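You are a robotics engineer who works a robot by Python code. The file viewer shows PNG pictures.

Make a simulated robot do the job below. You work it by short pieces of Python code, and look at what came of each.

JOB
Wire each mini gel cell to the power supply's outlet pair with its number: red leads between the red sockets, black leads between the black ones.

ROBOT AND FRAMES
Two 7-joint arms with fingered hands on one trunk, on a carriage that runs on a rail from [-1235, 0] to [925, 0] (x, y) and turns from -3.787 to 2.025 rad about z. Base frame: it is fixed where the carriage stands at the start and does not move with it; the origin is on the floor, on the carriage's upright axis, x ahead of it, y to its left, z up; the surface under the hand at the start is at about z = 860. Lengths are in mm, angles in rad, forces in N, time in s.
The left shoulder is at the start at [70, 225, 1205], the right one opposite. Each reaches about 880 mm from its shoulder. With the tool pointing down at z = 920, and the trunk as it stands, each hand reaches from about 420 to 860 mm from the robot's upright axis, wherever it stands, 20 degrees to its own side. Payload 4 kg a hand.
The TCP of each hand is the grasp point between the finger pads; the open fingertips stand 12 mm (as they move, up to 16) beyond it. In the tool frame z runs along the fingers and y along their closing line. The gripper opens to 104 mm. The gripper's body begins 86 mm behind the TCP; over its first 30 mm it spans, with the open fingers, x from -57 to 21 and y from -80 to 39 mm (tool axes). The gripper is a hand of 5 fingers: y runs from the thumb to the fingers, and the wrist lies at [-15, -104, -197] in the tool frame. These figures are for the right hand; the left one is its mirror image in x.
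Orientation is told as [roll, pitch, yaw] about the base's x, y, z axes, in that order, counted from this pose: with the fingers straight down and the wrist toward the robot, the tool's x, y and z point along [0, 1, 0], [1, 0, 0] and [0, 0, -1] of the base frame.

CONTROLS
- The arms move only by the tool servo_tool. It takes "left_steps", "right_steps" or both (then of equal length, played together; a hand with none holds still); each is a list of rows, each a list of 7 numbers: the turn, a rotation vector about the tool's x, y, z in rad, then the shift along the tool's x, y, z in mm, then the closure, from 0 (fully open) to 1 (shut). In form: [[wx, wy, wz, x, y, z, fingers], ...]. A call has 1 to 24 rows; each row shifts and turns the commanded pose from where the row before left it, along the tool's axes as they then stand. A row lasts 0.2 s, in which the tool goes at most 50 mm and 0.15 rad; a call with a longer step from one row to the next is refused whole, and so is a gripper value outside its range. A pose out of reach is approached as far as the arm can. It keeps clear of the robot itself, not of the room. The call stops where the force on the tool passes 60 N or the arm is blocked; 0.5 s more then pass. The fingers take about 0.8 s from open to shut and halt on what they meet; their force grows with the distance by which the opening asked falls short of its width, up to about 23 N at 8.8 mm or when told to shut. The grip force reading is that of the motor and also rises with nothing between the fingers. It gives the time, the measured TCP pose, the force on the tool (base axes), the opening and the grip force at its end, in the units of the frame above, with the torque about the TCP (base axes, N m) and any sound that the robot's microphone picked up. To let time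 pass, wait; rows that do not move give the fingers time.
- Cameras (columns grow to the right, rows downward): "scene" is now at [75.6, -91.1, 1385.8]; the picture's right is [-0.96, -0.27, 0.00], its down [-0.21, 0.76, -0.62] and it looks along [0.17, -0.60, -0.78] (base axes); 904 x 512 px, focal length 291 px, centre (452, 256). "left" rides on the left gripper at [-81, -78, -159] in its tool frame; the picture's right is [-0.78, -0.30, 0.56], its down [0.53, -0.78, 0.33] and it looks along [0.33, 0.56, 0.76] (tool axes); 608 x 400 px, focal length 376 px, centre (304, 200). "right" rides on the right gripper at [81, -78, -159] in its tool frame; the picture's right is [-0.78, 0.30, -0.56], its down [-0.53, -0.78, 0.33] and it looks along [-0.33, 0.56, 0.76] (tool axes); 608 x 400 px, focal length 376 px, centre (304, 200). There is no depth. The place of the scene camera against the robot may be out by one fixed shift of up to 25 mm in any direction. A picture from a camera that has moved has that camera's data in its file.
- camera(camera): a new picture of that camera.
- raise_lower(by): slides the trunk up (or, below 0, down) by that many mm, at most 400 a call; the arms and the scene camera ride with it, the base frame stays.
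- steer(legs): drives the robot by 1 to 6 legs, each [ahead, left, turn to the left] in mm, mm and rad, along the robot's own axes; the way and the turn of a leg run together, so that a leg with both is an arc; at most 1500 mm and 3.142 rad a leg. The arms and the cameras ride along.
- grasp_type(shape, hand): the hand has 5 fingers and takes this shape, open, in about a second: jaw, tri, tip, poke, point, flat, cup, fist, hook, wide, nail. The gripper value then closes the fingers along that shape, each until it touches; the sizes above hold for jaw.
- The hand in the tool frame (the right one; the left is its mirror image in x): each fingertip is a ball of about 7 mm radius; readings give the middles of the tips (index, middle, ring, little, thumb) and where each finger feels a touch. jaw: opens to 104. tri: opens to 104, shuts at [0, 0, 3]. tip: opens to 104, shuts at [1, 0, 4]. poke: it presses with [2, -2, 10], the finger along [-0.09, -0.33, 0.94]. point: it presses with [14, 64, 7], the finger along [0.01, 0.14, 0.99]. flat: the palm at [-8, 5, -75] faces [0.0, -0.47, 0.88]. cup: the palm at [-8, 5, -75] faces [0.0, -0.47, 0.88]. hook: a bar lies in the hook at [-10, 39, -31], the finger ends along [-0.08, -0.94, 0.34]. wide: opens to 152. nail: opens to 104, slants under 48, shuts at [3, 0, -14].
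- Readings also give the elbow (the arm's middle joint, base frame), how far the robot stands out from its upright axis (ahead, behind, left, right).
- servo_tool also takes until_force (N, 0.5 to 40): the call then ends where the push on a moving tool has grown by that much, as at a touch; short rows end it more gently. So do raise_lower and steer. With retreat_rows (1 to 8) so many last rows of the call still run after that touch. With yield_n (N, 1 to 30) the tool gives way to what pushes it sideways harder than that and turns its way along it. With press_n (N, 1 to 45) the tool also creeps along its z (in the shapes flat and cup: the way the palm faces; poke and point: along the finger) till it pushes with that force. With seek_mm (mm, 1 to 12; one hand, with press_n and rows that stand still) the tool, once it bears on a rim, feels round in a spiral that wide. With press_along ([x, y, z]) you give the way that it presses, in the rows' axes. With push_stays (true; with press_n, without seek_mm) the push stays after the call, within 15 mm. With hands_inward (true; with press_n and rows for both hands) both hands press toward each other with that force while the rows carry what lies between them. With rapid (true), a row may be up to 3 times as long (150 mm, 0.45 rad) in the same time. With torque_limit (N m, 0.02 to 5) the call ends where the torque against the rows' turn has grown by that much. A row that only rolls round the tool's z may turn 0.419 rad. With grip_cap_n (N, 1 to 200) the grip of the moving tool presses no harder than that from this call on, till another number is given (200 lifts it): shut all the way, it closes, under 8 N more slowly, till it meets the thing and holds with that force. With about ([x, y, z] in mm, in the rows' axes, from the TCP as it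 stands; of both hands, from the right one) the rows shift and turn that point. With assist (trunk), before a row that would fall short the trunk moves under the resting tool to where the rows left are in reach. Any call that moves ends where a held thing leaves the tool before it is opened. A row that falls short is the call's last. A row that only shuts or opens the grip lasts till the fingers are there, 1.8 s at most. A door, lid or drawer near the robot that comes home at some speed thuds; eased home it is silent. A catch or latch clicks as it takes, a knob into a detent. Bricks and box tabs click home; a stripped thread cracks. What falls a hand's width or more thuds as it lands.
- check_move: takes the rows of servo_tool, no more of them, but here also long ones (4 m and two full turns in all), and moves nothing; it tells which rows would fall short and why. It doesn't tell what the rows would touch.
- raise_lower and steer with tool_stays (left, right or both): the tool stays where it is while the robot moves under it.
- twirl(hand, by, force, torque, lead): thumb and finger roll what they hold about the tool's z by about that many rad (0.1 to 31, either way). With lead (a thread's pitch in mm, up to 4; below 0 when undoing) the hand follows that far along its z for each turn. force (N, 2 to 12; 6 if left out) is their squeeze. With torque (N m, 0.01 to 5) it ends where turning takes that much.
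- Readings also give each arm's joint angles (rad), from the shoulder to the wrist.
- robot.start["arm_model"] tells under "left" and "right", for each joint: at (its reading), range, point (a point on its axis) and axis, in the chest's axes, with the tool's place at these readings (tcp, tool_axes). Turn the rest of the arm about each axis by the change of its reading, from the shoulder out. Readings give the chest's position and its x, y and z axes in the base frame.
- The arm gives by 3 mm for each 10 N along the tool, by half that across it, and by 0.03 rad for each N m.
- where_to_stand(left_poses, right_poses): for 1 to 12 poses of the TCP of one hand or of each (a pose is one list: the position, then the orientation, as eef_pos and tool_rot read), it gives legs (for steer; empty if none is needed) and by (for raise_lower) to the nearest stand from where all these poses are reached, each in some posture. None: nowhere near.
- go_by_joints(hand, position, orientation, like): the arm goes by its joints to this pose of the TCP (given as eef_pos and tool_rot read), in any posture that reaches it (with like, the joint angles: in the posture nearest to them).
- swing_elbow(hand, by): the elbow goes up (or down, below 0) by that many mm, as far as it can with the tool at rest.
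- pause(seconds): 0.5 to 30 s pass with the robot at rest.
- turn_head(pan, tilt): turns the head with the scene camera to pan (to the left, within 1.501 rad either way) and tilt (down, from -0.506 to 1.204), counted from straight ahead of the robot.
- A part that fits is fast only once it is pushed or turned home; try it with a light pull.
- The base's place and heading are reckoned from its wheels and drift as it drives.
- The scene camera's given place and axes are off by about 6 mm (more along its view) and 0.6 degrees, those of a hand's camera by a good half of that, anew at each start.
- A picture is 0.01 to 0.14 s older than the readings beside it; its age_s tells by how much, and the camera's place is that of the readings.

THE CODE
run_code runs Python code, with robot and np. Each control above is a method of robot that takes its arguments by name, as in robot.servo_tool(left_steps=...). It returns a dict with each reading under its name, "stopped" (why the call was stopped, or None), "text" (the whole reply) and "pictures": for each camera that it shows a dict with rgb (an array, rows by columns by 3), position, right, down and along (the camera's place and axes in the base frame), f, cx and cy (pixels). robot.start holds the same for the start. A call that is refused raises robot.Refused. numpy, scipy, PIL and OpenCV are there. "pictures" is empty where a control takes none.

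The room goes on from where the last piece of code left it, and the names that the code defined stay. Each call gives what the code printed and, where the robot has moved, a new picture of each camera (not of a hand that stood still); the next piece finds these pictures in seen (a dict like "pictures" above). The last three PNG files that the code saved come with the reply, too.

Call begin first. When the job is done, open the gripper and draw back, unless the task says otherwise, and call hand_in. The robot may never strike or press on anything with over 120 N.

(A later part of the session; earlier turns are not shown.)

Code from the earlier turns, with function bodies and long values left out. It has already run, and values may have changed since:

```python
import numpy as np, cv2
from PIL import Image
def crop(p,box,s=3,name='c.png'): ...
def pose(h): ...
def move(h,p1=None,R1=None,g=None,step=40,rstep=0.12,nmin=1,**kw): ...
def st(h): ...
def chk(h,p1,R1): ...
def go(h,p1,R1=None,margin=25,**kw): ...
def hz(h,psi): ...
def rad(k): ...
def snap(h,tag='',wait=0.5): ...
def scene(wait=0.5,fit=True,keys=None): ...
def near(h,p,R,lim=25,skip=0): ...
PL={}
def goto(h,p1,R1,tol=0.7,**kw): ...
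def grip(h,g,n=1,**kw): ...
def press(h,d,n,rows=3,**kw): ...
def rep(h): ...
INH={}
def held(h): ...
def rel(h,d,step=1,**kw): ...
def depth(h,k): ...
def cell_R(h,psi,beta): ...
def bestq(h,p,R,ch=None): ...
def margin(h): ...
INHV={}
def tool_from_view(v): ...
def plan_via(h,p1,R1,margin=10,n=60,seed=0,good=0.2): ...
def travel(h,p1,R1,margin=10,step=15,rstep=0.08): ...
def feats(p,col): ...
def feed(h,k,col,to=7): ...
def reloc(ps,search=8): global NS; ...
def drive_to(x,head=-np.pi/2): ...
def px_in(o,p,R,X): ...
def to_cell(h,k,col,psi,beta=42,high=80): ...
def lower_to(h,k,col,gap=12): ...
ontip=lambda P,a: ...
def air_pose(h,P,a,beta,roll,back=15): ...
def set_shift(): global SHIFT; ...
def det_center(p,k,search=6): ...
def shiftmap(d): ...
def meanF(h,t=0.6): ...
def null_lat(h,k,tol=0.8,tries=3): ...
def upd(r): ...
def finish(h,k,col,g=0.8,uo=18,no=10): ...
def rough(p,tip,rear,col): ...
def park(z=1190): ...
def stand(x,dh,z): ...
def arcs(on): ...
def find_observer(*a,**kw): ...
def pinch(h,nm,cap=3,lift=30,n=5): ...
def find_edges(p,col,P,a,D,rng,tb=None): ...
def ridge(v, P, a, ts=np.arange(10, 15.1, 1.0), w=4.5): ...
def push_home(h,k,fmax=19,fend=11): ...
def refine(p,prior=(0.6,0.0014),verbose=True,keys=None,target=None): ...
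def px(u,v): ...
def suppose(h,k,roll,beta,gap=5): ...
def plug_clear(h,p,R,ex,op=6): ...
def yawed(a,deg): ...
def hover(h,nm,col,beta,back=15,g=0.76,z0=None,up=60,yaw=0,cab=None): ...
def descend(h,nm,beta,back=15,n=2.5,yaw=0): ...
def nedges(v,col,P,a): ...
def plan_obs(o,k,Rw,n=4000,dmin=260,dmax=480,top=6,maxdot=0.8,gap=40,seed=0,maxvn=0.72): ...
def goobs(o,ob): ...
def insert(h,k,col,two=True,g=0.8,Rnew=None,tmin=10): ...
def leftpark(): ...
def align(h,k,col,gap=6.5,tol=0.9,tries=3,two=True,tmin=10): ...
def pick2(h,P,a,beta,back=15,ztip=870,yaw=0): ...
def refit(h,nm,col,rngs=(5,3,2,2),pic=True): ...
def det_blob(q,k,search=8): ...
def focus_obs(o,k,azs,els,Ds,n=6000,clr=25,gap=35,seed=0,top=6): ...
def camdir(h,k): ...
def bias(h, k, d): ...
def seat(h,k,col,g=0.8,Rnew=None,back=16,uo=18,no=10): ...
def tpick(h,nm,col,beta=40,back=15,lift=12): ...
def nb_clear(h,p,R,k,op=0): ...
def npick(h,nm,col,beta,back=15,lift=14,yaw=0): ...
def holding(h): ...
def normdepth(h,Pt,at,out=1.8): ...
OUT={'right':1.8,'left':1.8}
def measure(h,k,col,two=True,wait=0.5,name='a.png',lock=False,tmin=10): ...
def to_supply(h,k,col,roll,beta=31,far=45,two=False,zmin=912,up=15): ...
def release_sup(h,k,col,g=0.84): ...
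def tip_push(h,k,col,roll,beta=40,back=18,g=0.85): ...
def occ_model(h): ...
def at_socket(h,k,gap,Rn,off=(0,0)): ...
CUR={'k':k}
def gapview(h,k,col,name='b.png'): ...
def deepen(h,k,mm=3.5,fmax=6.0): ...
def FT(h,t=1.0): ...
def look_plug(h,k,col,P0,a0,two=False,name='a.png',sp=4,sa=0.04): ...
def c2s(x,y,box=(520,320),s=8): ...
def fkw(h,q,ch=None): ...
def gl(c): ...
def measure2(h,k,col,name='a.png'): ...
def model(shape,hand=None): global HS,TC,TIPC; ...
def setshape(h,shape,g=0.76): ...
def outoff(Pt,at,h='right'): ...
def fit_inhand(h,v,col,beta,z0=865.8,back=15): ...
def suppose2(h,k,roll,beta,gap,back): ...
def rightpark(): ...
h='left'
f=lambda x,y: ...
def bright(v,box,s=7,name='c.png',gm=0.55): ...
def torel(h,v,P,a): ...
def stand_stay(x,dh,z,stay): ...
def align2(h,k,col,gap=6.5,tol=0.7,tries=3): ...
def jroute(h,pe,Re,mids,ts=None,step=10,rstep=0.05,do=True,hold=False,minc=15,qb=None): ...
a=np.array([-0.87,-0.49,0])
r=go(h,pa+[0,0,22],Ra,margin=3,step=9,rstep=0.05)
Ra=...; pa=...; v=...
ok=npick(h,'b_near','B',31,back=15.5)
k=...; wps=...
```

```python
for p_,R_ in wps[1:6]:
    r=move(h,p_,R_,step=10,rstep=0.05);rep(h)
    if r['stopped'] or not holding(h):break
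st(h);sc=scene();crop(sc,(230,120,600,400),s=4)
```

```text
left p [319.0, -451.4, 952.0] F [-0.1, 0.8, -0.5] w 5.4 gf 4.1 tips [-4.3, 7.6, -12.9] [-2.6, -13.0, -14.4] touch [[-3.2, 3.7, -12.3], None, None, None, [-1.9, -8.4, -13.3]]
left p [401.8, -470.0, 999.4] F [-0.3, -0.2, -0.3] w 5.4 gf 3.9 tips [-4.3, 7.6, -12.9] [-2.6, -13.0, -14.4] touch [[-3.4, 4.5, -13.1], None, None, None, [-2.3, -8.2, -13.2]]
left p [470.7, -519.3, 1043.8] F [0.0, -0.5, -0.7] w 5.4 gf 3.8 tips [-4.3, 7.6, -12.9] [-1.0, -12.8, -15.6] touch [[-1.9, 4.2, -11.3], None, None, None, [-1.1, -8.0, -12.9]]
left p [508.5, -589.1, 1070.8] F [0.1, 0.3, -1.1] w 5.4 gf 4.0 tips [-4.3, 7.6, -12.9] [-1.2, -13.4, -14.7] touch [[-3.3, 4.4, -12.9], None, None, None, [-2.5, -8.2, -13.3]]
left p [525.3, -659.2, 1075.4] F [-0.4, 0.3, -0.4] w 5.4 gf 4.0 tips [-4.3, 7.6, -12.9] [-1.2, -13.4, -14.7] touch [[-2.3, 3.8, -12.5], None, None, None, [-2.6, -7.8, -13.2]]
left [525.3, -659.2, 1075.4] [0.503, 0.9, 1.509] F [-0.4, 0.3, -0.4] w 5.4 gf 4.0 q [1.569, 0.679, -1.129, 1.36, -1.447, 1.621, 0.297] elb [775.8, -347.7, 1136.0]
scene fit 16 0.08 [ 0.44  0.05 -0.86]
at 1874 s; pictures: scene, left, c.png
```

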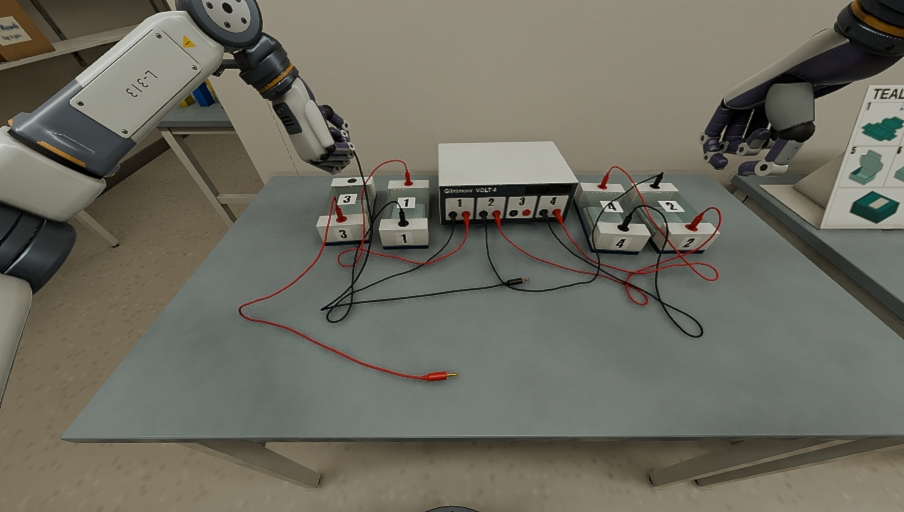

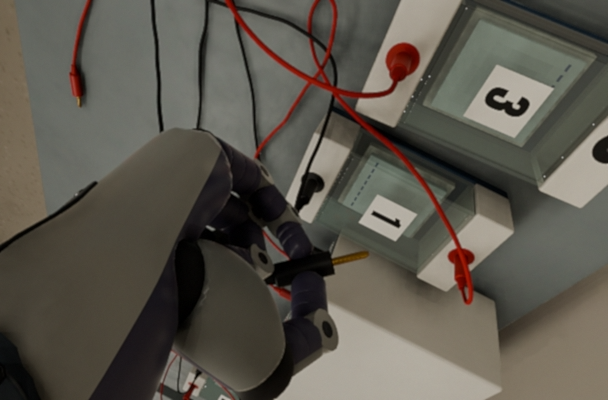

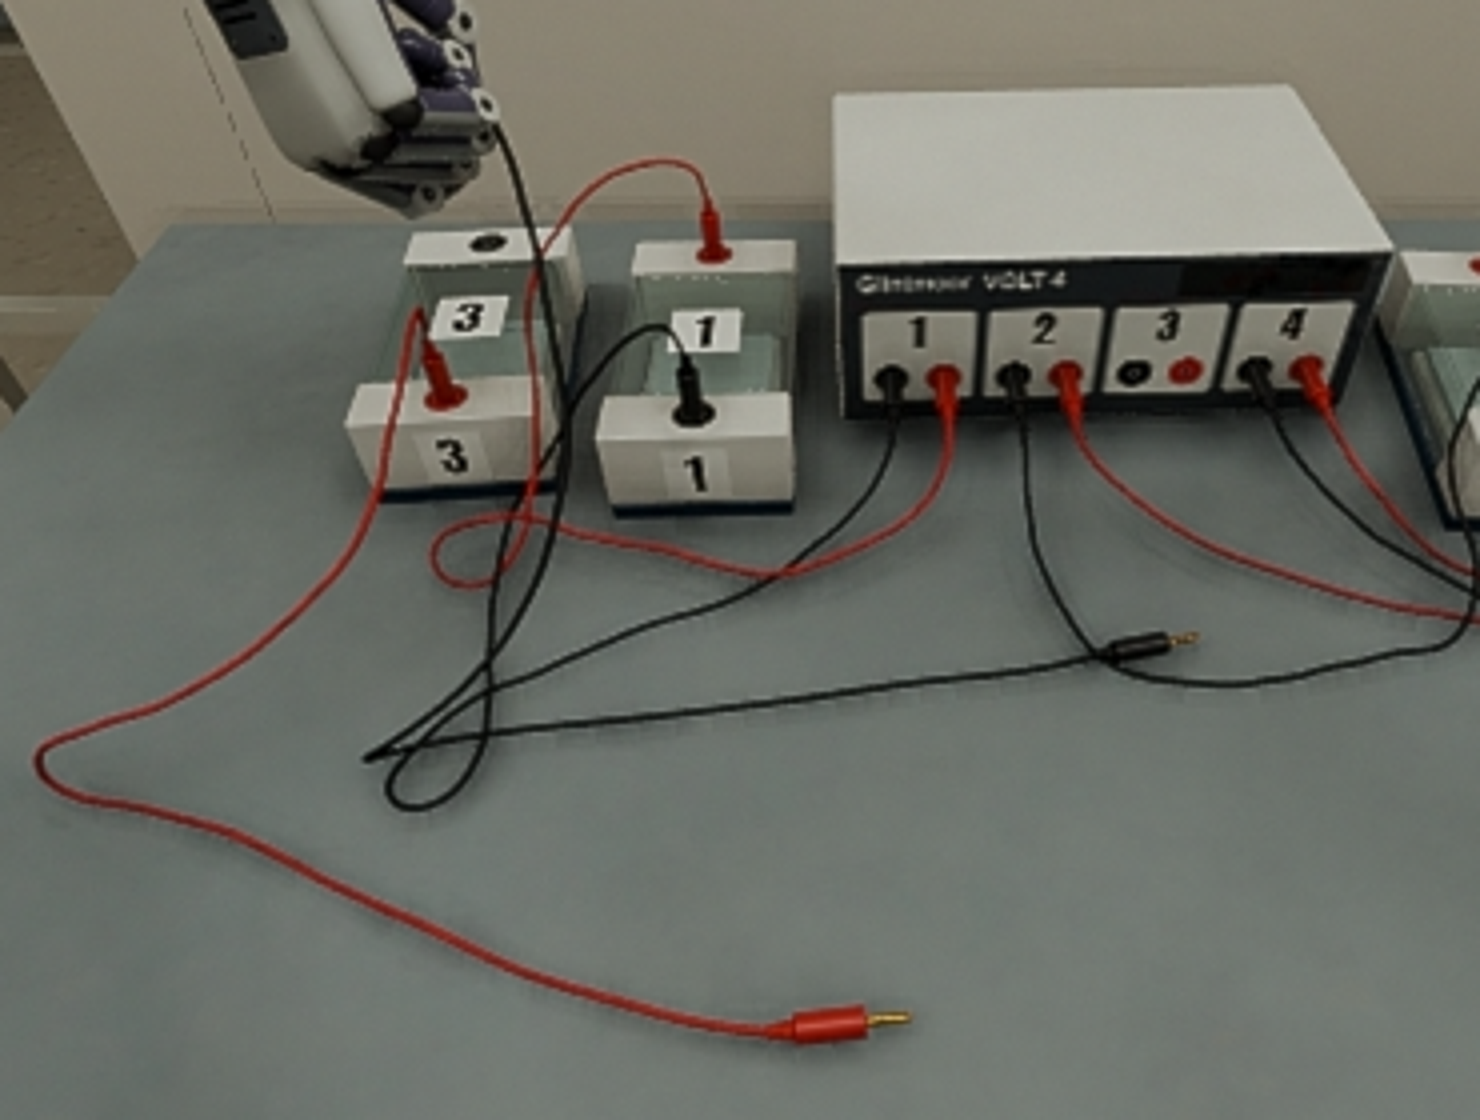

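```python
for p_,R_ in wps[6:]:
    r=move(h,p_,R_,step=10,rstep=0.05);rep(h)
    if r['stopped'] or not holding(h):break
OUT[h]=2.5
measure(h,k,'B',two=False)
pe,Re=at_socket(h,k,35,cell_R(h,102,31));r=go(h,pe,Re,margin=5,step=10,rstep=0.05);st(h)
measure(h,k,'B',two=False)
obs=plan_obs('right',k,pose(h)[1],maxdot=.75)
```

```text
left p [540.7, -732.5, 1073.3] F [0.6, -0.3, -0.3] w 5.4 gf 3.4 tips [-4.3, 7.6, -12.9] [-1.2, -13.4, -14.7] touch [[-2.3, 3.0, -10.9], None, None, None, [-3.5, -8.0, -11.7]]
left p [569.0, -789.9, 1065.6] F [-0.6, 0.7, -0.6] w 5.4 gf 3.8 tips [-4.3, 7.6, -12.9] [-1.2, -13.4, -14.7] touch [[-1.7, 3.1, -11.4], None, None, None, [-3.4, -8.0, -12.1]]
left p [598.8, -820.7, 1048.6] F [0.1, 0.5, 0.0] w 5.3 gf 4.4 tips [-4.3, 7.6, -12.9] [-1.2, -13.4, -14.7] touch [[-0.8, 3.1, -10.7], None, None, None, [-3.4, -7.6, -11.5]]
plug [ 604.14 -811.05 1039.96] [ 0.02 -0.01 -1.  ] edges 27 / 45 med 0.18 px 
in hand [-13.13  -3.39  -4.9 ] [-0.85 -0.06  0.52] | tip off [ 2.79 -0.6 ] gap 102.2 tilt deg [ 0.98 -0.42]
left [594.5, -820.6, 980.5] [1.025, -0.065, 2.933] F [-0.2, -0.1, -0.5] w 5.2 gf 3.4 q [1.288, 0.51, -0.855, 0.668, -1.15, 1.044, 0.817] elb [728.5, -365.1, 1058.3]
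plug [ 601.53 -810.35  971.95] [ 0.01  0.   -1.  ] edges 29 / 45 med 0.19 px 
in hand [-13.19  -3.84  -4.93] [-0.86 -0.07  0.51] | tip off [-0.    0.23] gap 34.2 tilt deg [0.47 0.11]
[4000  724  676    0    0 3889]
0 312 [ 458.4  -835.43 1054.  ] [-0.89 -0.38  0.08] v [ 0.79 -0.45 -0.42] vis 8.8 [108.  94.] [ 1.49 -0.14 -0.91  0.33  1.89 -0.67 -1.86] 0.26 every row is in reach (68, 'supply')
1 324 [ 479.1  -812.68 1071.22] [-0.92 -0.25  0.21] v [ 0.75 -0.47 -0.47] vis 5.4 [124. 132.] [ 1.53 -0.14 -0.99  0.38  1.87 -0.77 -1.87] 0.26 every row is in reach (72, 'other')
2 326 [ 462.47 -803.73 1053.79] [-0.94 -0.11  0.09] v [ 0.72 -0.53 -0.44] vis 6.4 [179.  96.] [ 1.53  0.02 -1.28  0.75  1.61 -0.6  -1.38] 0.42 every row is in reach (70, 'other')
3 331 [ 460.96 -775.59 1061.02] [-0.77 -0.58 -0.32] v [ 0.56 -0.71 -0.43] vis 5.2 [ 69. 150.] [ 1.46  0.18 -1.37  1.17  0.53 -0.42  0.24] 0.58 every row is in reach (81, 'supply')
4 340 [ 403.7  -793.08 1033.37] [-0.88 -0.54 -0.17] v [ 0.75 -0.6  -0.28] vis 14.3 [105.  64.] [ 1.47  0.31 -1.49  1.16  0.77 -0.17 -0.03] 0.71 every row is in reach (43, 'supply')
5 342 [ 498.4  -756.1  1077.18] [-1.08 -0.2  -0.17] v [ 0.47 -0.77 -0.43] vis 6.2 [110. 119.] [ 1.58  0.06 -1.49  1.17  0.56 -0.61 -0.06] 0.46 every row is in reach (53, 'other')
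at 1885 s; pictures: scene, left, a.png
```

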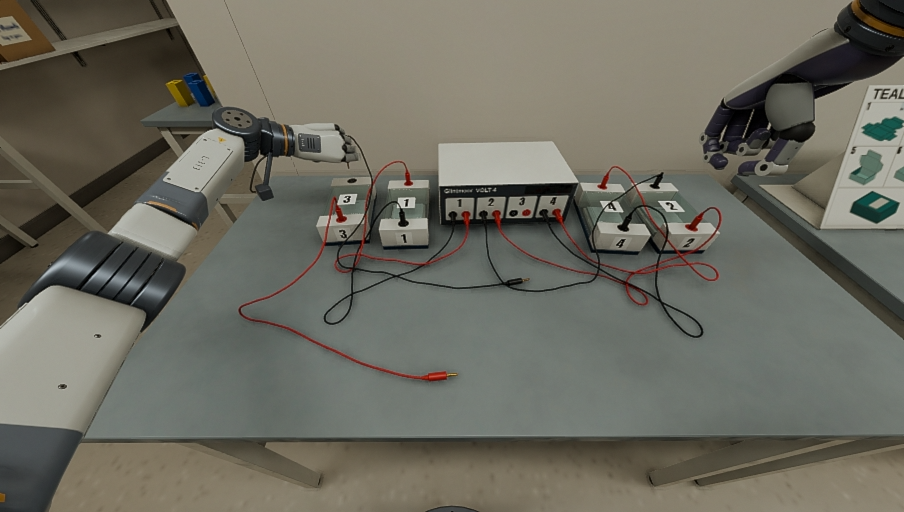

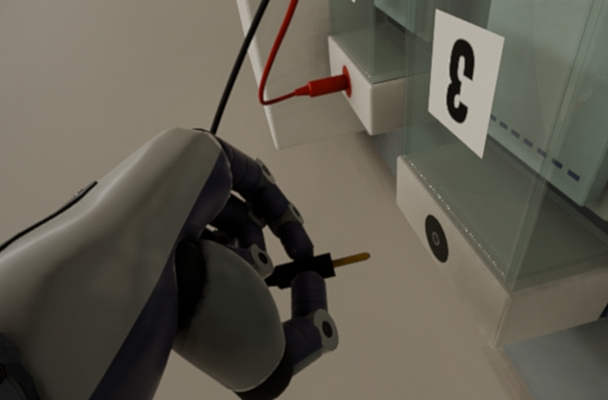

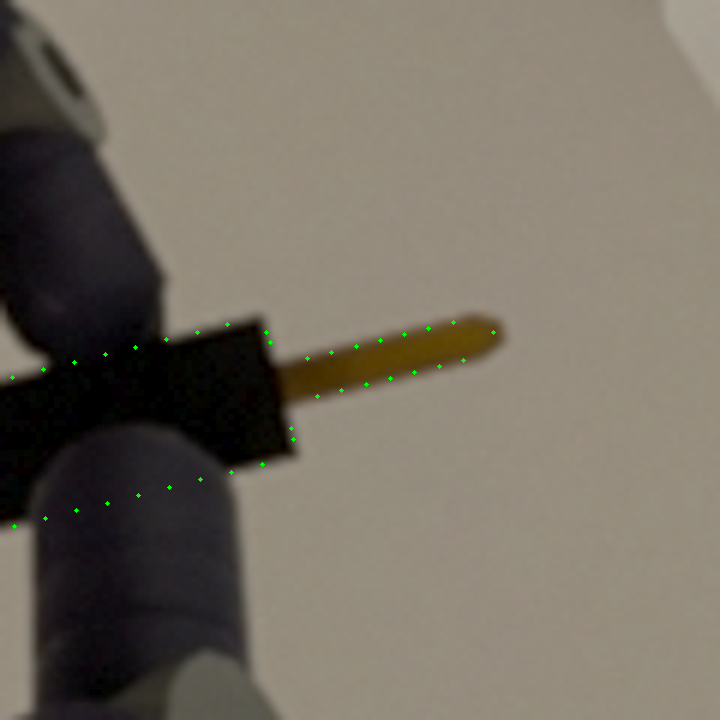

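```python
r=goobs('right',obs[2])
pe,Re=at_socket(h,k,12,pose(h)[1]);print(near(h,pe,Re,lim=40,skip=2))
r=go(h,pe,Re,margin=0,step=6);rep(h)
measure(h,k,'B',two=True,lock=True);st(h)
```

```text
right [461.0, -807.4, 1055.3] [-0.945, -0.123, 0.088] F [0.0, -0.4, 0.8] w 21.9 gf 0.0 q [1.48, -0.01, -1.138, 0.721, 1.506, -0.646, -1.41] elb [148.0, -406.5, 1111.2]
{'c3': (35, 7)}
left p [597.2, -821.2, 955.7] F [-0.2, 0.6, -0.1] w 5.2 gf 3.3 tips [-4.3, 7.6, -12.9] [-1.2, -13.4, -14.7] touch [[-1.8, 2.7, -10.3], None, None, None, [-1.8, -8.7, -12.3]]
plug [ 602.91 -811.3   947.6 ] [-0.  0. -1.] edges 30 / 45 med 0.18 px 
  observer: shift px -1.66 sd 0.21 contrast 83 gain -1.25 -> depth 1.32
in hand [-13.12  -3.81  -4.96] [-0.86 -0.07  0.51] | tip off [ 0.58 -1.56] gap 9.6 tilt deg [-0.07  0.19]
left [597.2, -821.2, 956.1] [1.028, -0.072, 2.931] F [0.1, 0.4, -0.7] w 5.2 gf 3.6 q [1.253, 0.49, -0.838, 0.621, -1.129, 1.04, 0.749] elb [724.5, -366.1, 1050.5]
at 1891 s; pictures: scene, right, left, a.png
```

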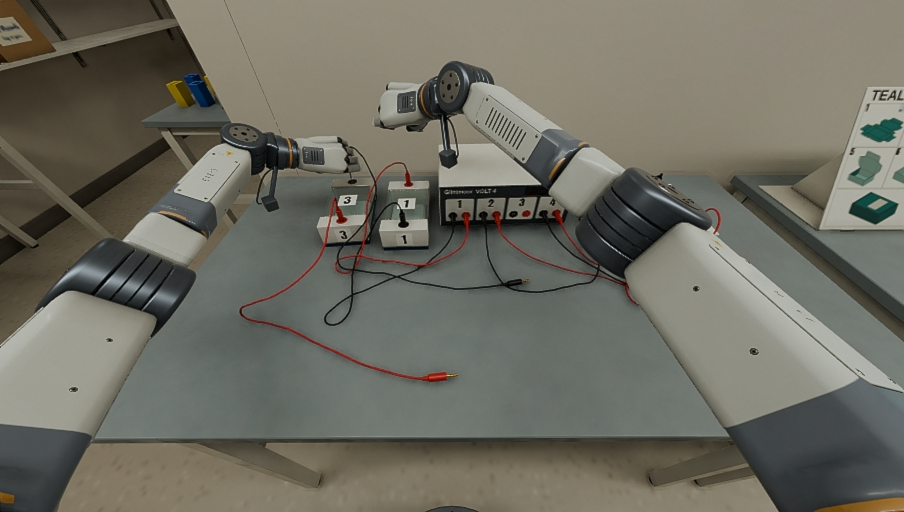

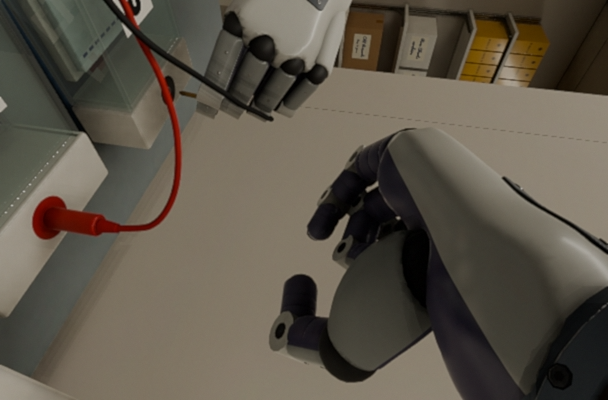

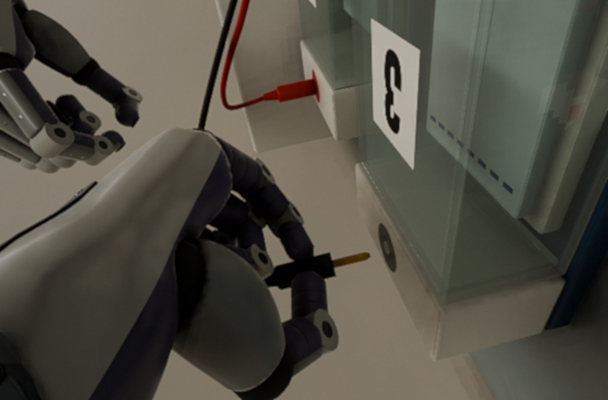

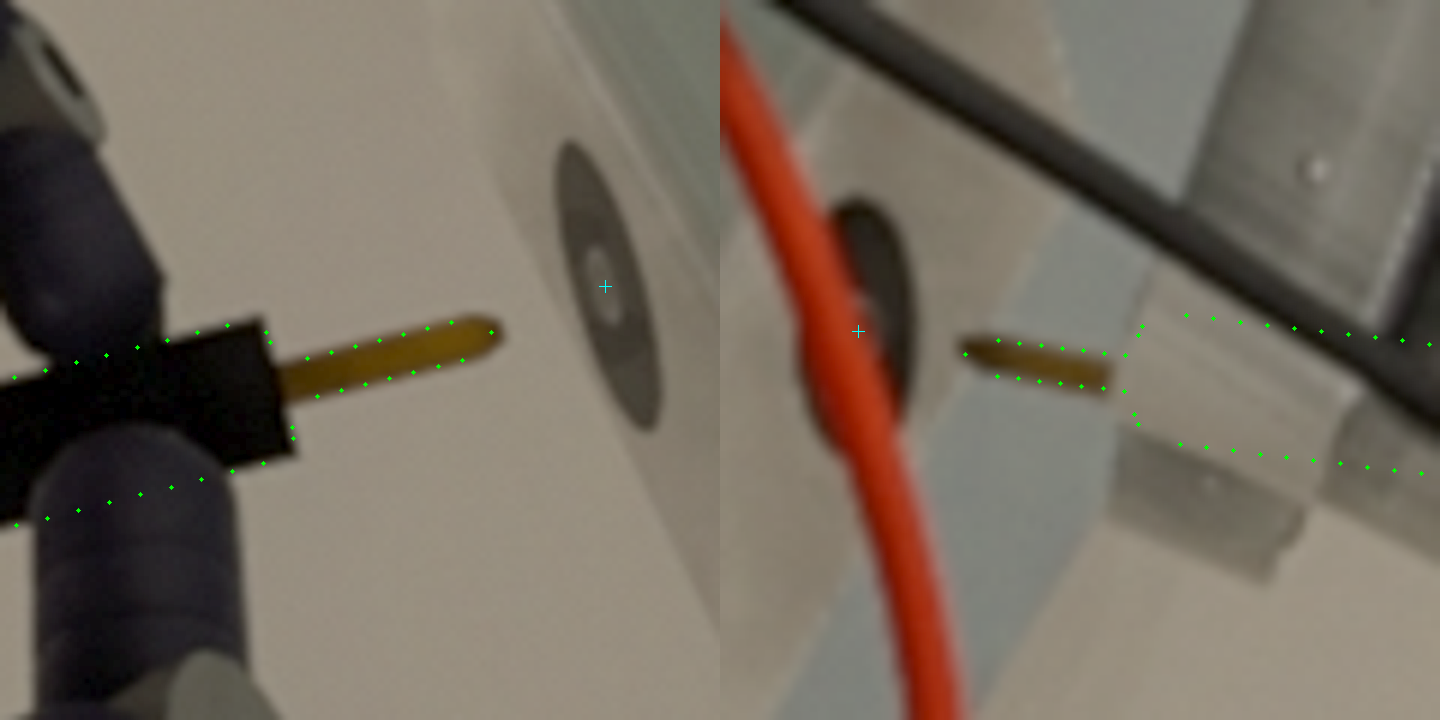

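```python
rel('right',[0,0,18],step=9)
measure(h,k,'B',two=True,lock=True,tmin=9)
```

```text
plug [ 603.17 -811.09  947.83] [-0.  0. -1.] edges 30 / 45 med 0.15 px 
  observer: shift px -1.75 sd 0.19 contrast 75 gain -1.24 -> depth 1.41
in hand [-13.14  -3.81  -4.94] [-0.86 -0.07  0.51] | tip off [ 0.7  -1.53] gap 9.8 tilt deg [-0.1   0.17]
at 1893 s; pictures: scene, right, a.png
```

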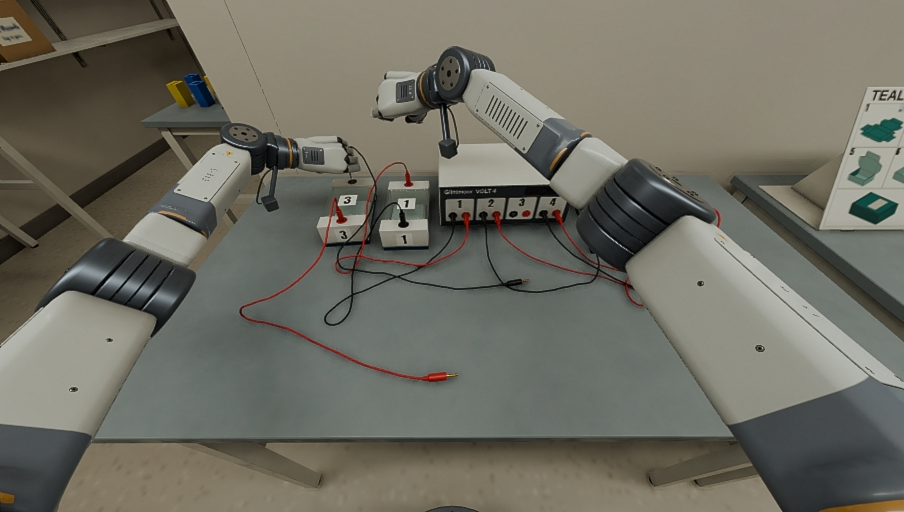

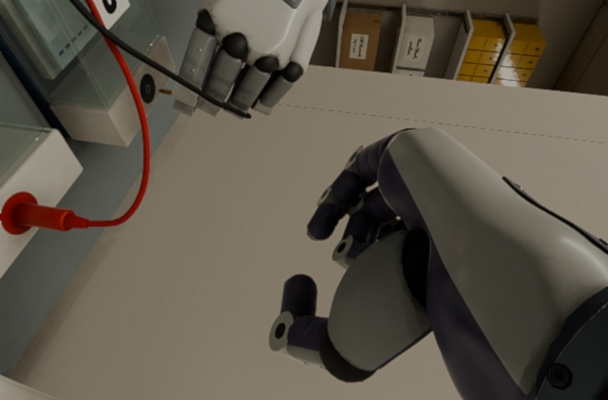

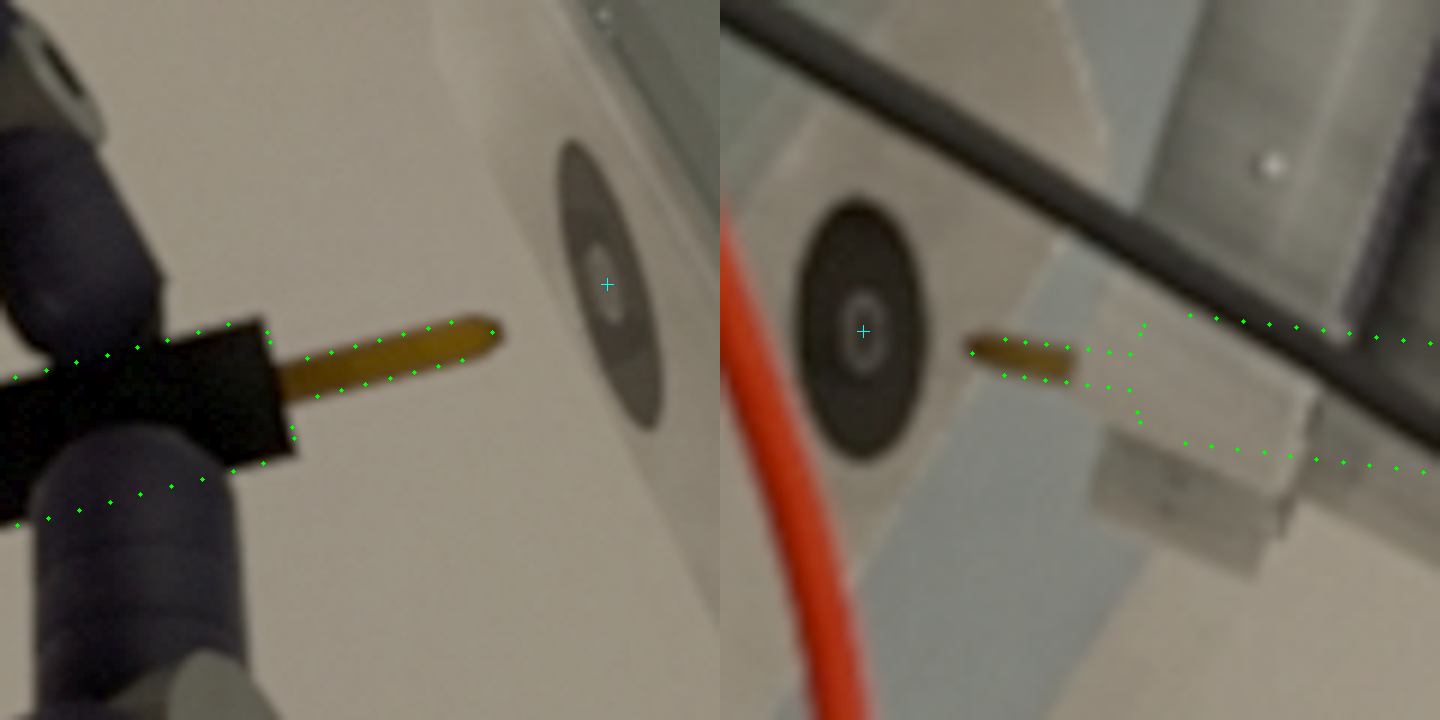

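```python
ok=align(h,k,'B',two=True,tmin=11);print(ok)
if ok:
    bias(h,k,0.4)
    gap=feed(h,k,'B');rep(h);print(gap)
    w=snap('right',wait=0);bright(w,(100,40,220,140),s=7)
```

```text
plug [ 603.73 -808.49  944.45] [-0.  0. -1.] edges 29 / 45 med 0.13 px 
  observer: shift px -2.55 sd 0.17 contrast 74 gain -1.25 -> depth 2.03
in hand [-13.15  -3.82  -4.93] [-0.86 -0.07  0.51] | tip off [0.86 0.53] gap 6.3 tilt deg [-0.1   0.22]
plug [ 601.75 -809.5   944.08] [-0.  0. -1.] edges 30 / 45 med 0.26 px 
  observer: shift px -0.99 sd 0.2 contrast 70 gain -1.25 -> depth 0.79
in hand [-13.11  -3.8   -4.94] [-0.85 -0.07  0.51] | tip off [-0.3   0.66] gap 6.2 tilt deg [-0.18  0.11]
True
STOP stopped in row 10 (left hand): the force on the tool changed by as much as was asked; the commanded pose now lies on the row's line, as far along as the tool got
  by pose: tip off [-1.43  0.93] depth 3.6 Fn 1.4
(no landmarks in left view, last correction kept)
shoulder gap 15.1 tilt deg [-0.55  1.02] score 32
left p [595.4, -820.3, 945.3] F [1.1, -0.1, 0.2] w 4.4 gf 3.8 tips [-4.3, 7.6, -12.9] [-1.2, -13.4, -14.7] touch [[-2.6, 3.0, -9.9], None, None, None, [-3.0, -8.2, -10.8]]
None
at 1899 s; pictures: scene, left, a.png, b.png, c.png
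```

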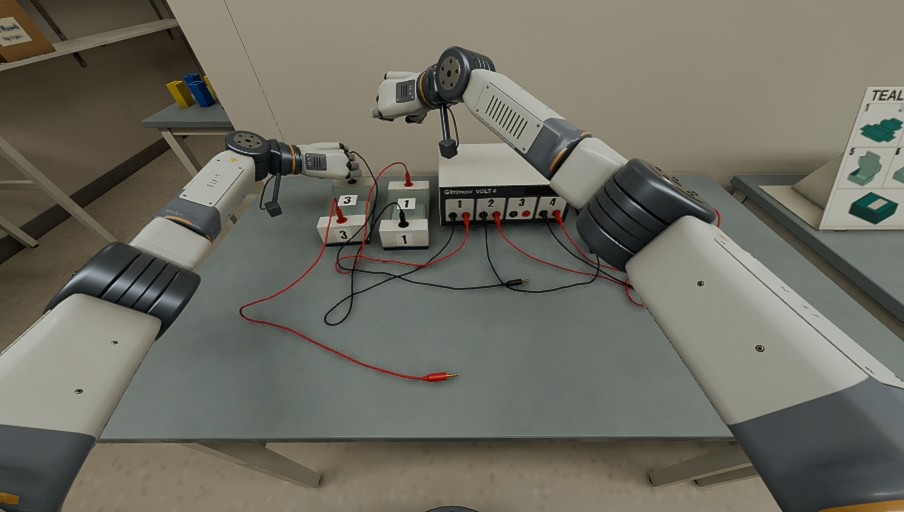

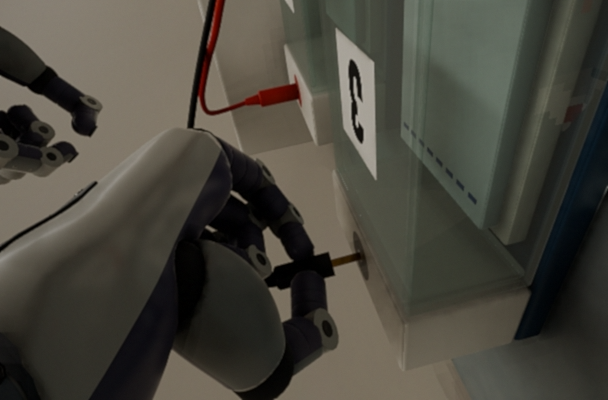

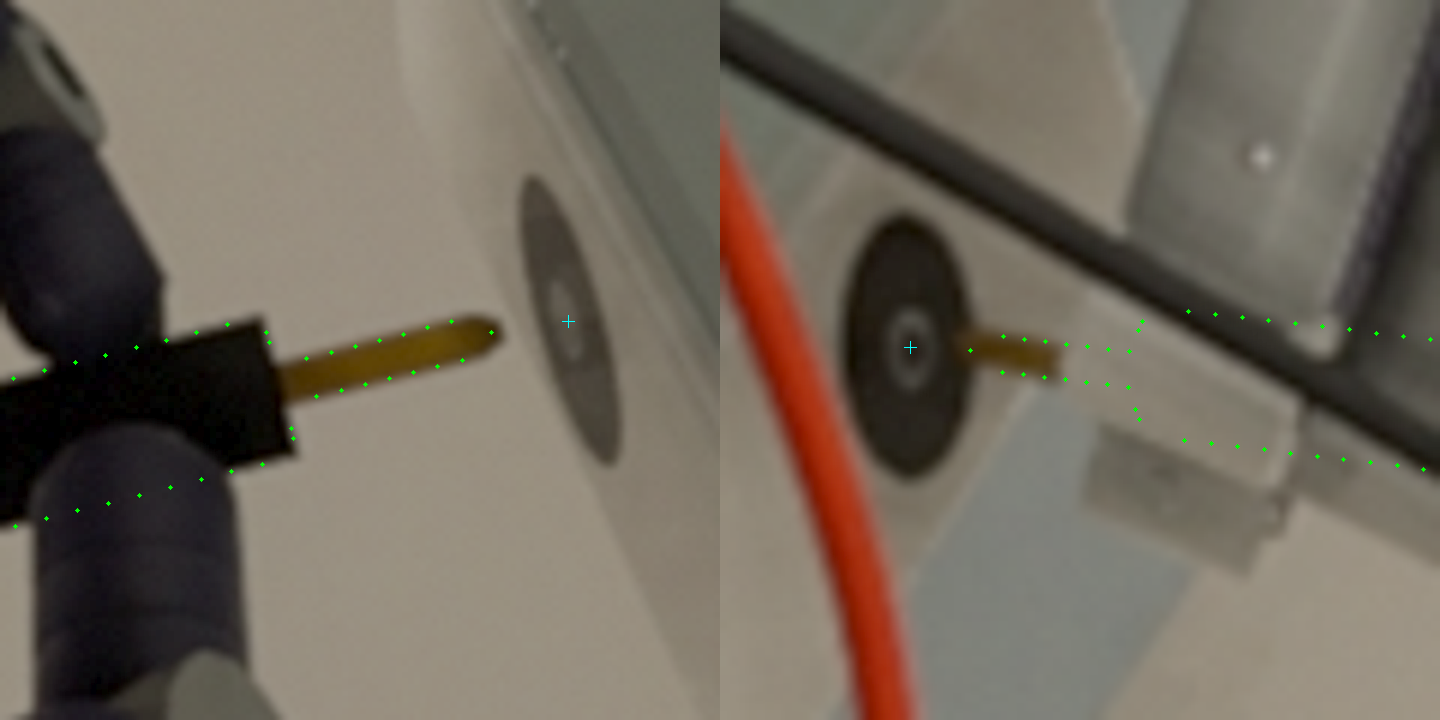

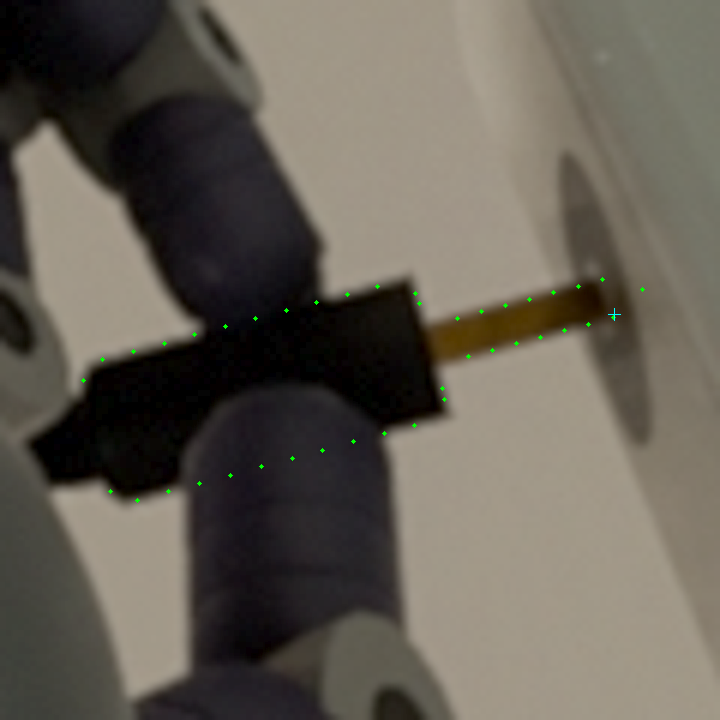

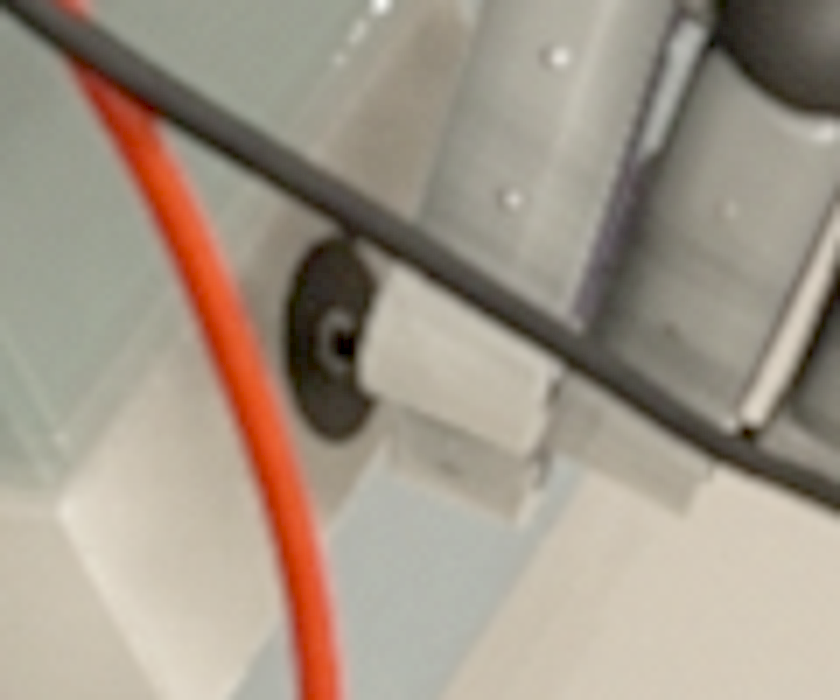

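```python
r=rel(h,np.array([0.4,0,-5.0]),step=0.7,until_force=4);rep(h);depth(h,k)
print(gapview(h,k,'B'))
```

```text
STOP stopped in row 8 (left hand): the force on the tool changed by as much as was asked; the commanded pose now lies on the row's line, as far along as the tool got
left p [596.3, -820.8, 940.4] F [-0.7, 0.9, 0.8] w 4.1 gf 8.9 tips [-4.3, 7.6, -12.9] [-1.2, -13.4, -14.7] touch [[-3.5, 2.8, -8.8], None, None, None, [-3.5, -7.8, -11.5]]
  by pose: tip off [-0.23 -0.58] depth 6.3 Fn 0.8
(no landmarks in left view, last correction kept)
shoulder gap 12.3 tilt deg [-1.3   0.79] score 23
12.29876711605175
at 1902 s; pictures: scene, b.png
```

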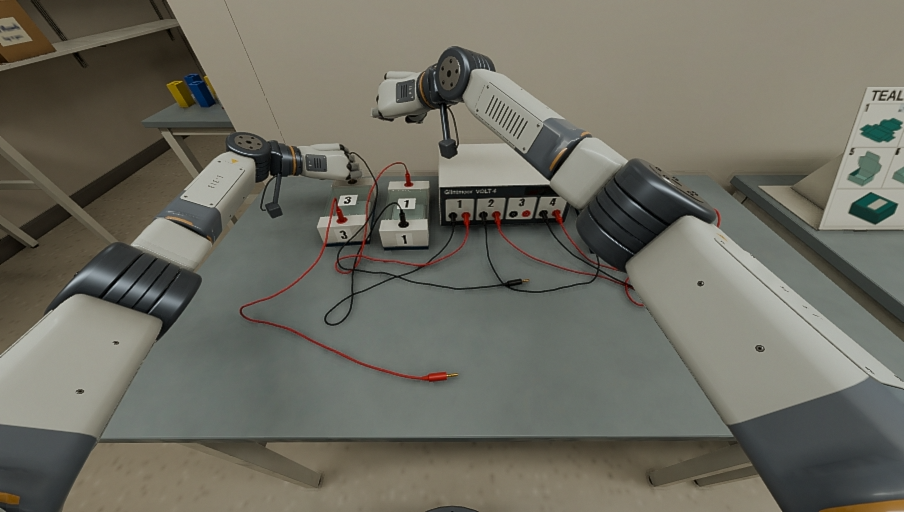

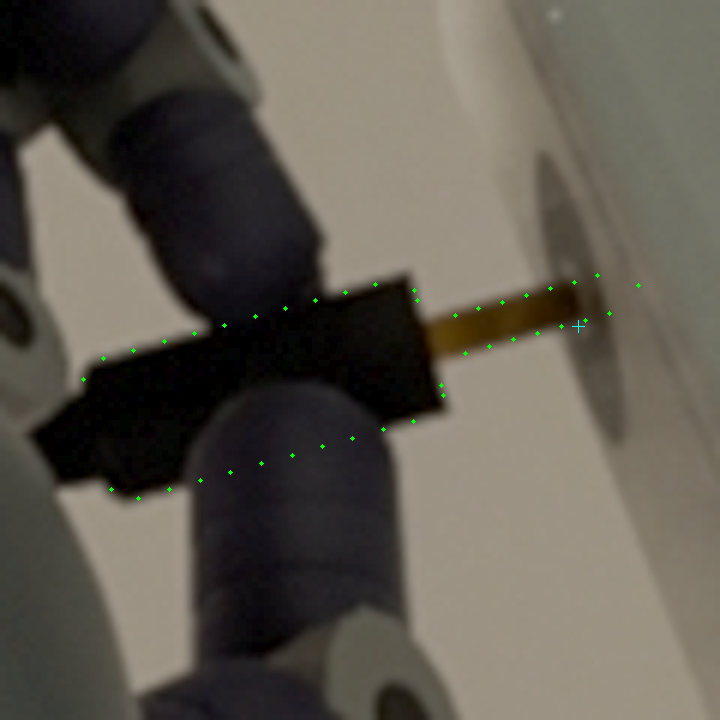

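```python
rel(h,[0,0,-2],step=0.7,until_force=3)
ok=seat(h,k,'B',g=0.8,uo=14,no=6);print(ok)
w=snap('right',wait=0);Image.fromarray(w['rgb']).resize((1216,800),Image.BICUBIC).save('c.png')
```

```text
left p [596.3, -821.0, 939.2] F [0.1, -0.1, -0.6] w 21.7 gf 0.0 tips [-3.2, 18.0, -12.9] [-3.0, -19.0, -15.8] touch None
(no landmarks in left view, last correction kept)
shoulder gap 12.8 tilt deg [-0.04 -0.35] score 31
centre err [ 0.49  0.74 -0.38]
left p [597.6, -823.7, 943.8] F [0.7, -0.3, -0.2] w 6.9 gf 7.0 tips [-3.8, 8.3, -13.8] [-2.7, -12.8, -15.8] touch [[-2.8, 3.6, -13.0], None, None, None, [-2.8, -6.9, -15.1]]
left p [597.3, -823.6, 943.8] F [-1.2, 0.6, 0.1] w 5.0 gf 23.1 tips [-3.8, 7.9, -14.2] [-2.4, -12.0, -15.5] touch [[-4.0, 5.2, -13.0], None, None, None, [-3.0, -6.7, -14.0]]
   gap 12.3 F 2.7 lat [-0.12 -0.66] gf 23.3 snap False
   gap 10.4 F 3.3 lat [-0.17  0.33] gf 23.4 snap False
   gap 8.3 F 2.5 lat [-0.89 -0.2 ] gf 23.2 snap False
   gap 7.1 F 4.9 lat [-0.38  0.27] gf 23.4 snap False
   gap 6.6 F 7.5 lat [0.52 0.73] gf 22.9 snap False
   gap 6.4 F 8.4 lat [0.18 0.7 ] gf 23.2 snap False
   gap 4.9 F 9.9 lat [0.28 1.35] gf 22.7 snap False
   gap 2.8 F 10.9 lat [0.37 0.67] gf 22.7 snap False
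   gap 2.4 F 11.1 lat [0.3  0.58] gf 22.8 snap False
SOUND heard: snap
    ['heard: snap']
   gap -0.8 F 9.5 lat [0.13 0.87] gf 22.8 snap True
   gap -0.8 F 10.5 lat [1.55 0.66] gf 22.8 snap True
   gap -1.1 F 12.3 lat [0.39 0.86] gf 22.9 snap True
snapped True (np.float64(0.51), 4, np.float64(1.044)) {'c3': (7, 7)}
unload [(13.1, 10.2), (7.8, 10.5), (5.6, 10.8), (4.1, 10.9), (2.2, 11.7), (3.2, 11.7)]
(no landmarks in left view, last correction kept)
True
at 1939 s; pictures: scene, left, b.png, f.png, c.png
```

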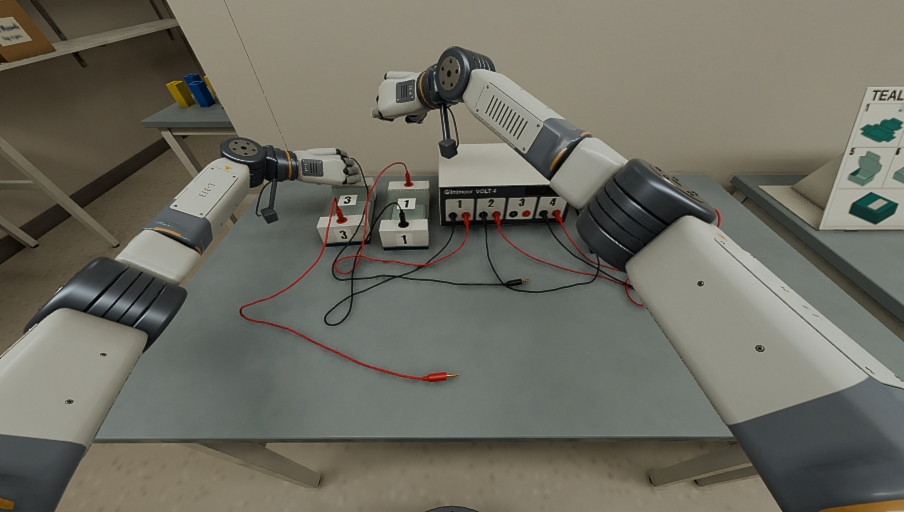

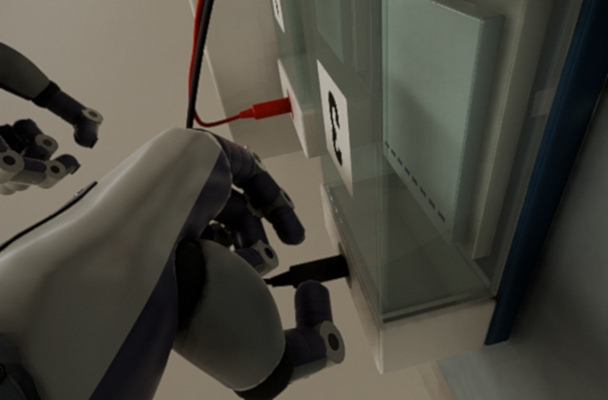

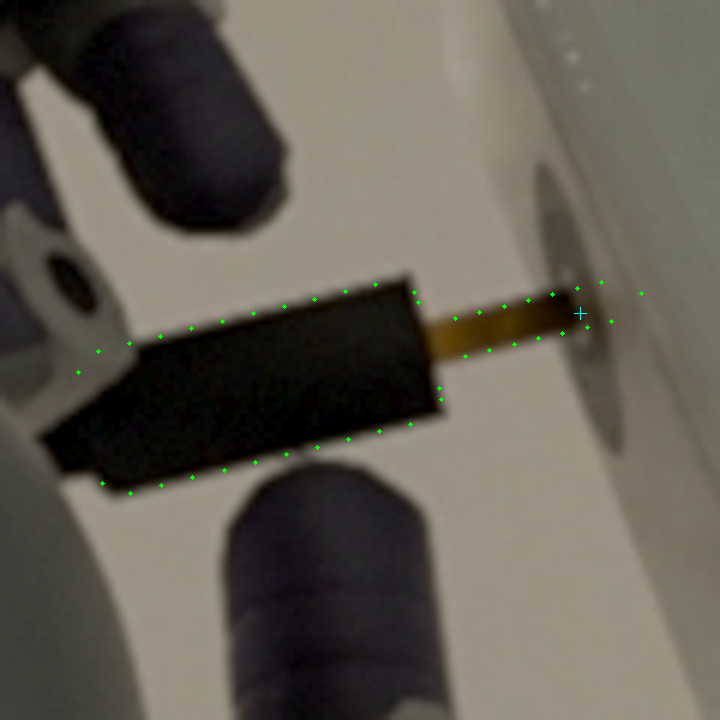

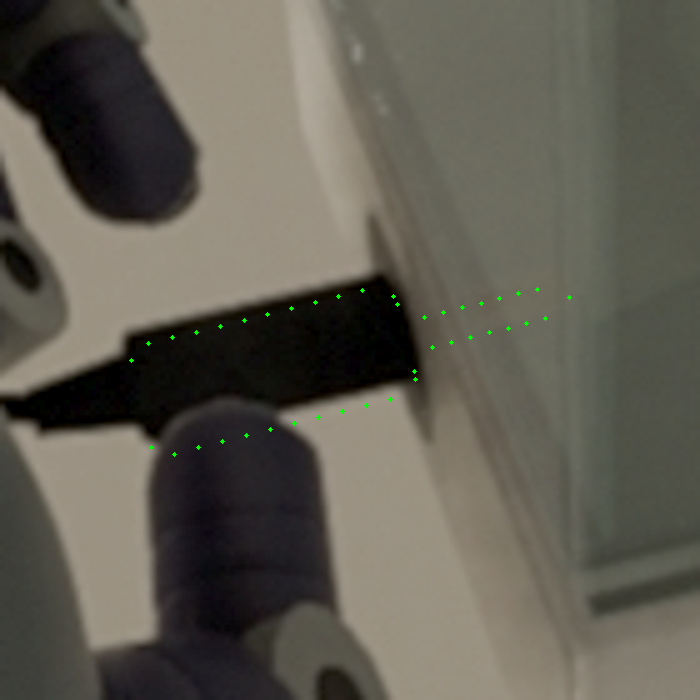

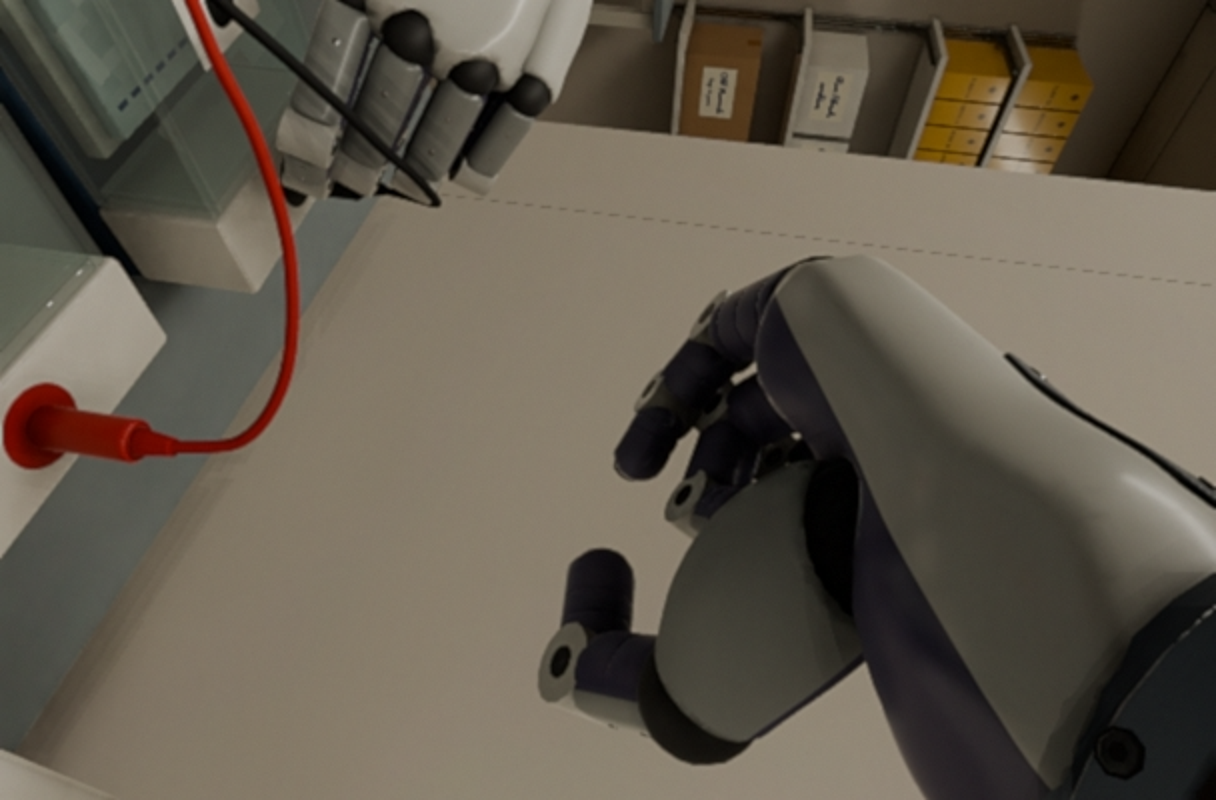

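```python
rel(h,hz(h,102)*17+[0,0,9],step=5);rep(h)
rel(h,[50,8,18],step=8);rep(h)
rel(h,[25,10,60],step=12);rep(h)
w=snap('right');Image.fromarray(w['rgb']).resize((1216,800),Image.BICUBIC).save('b.png')
rel('right',[-80,90,50],step=25)
r=rightpark()
sc=scene();crop(sc,(230,120,600,400),s=4)
```

```text
left p [604.3, -792.8, 946.3] F [-0.9, 1.2, -0.4] w 21.5 gf 0.0 tips [-2.7, 18.3, -14.3] [-1.8, -18.4, -15.3] touch None
left p [654.4, -785.3, 963.2] F [0.4, 0.4, -0.3] w 21.5 gf 0.1 tips [-2.7, 18.3, -14.3] [-1.8, -18.4, -15.3] touch None
left p [679.5, -775.1, 1024.3] F [-0.3, -0.9, 0.3] w 21.5 gf 0.0 tips [-2.7, 18.3, -14.3] [-1.8, -18.4, -15.3] touch None
path score 0.27 via []
right [20.9, -468.3, 1131.1] [-0.003, 0.298, -1.58] F [0.4, 0.6, -0.3] w 21.9 gf 0.1 q [1.747, 1.114, -1.1, 1.82, 1.571, -1.901, 0.693] elb [-169.2, -232.0, 1169.7]
scene fit 16 0.09 [ 0.63 -0.32 -0.74]
at 1950 s; pictures: scene, right, left, b.png, c.png
```

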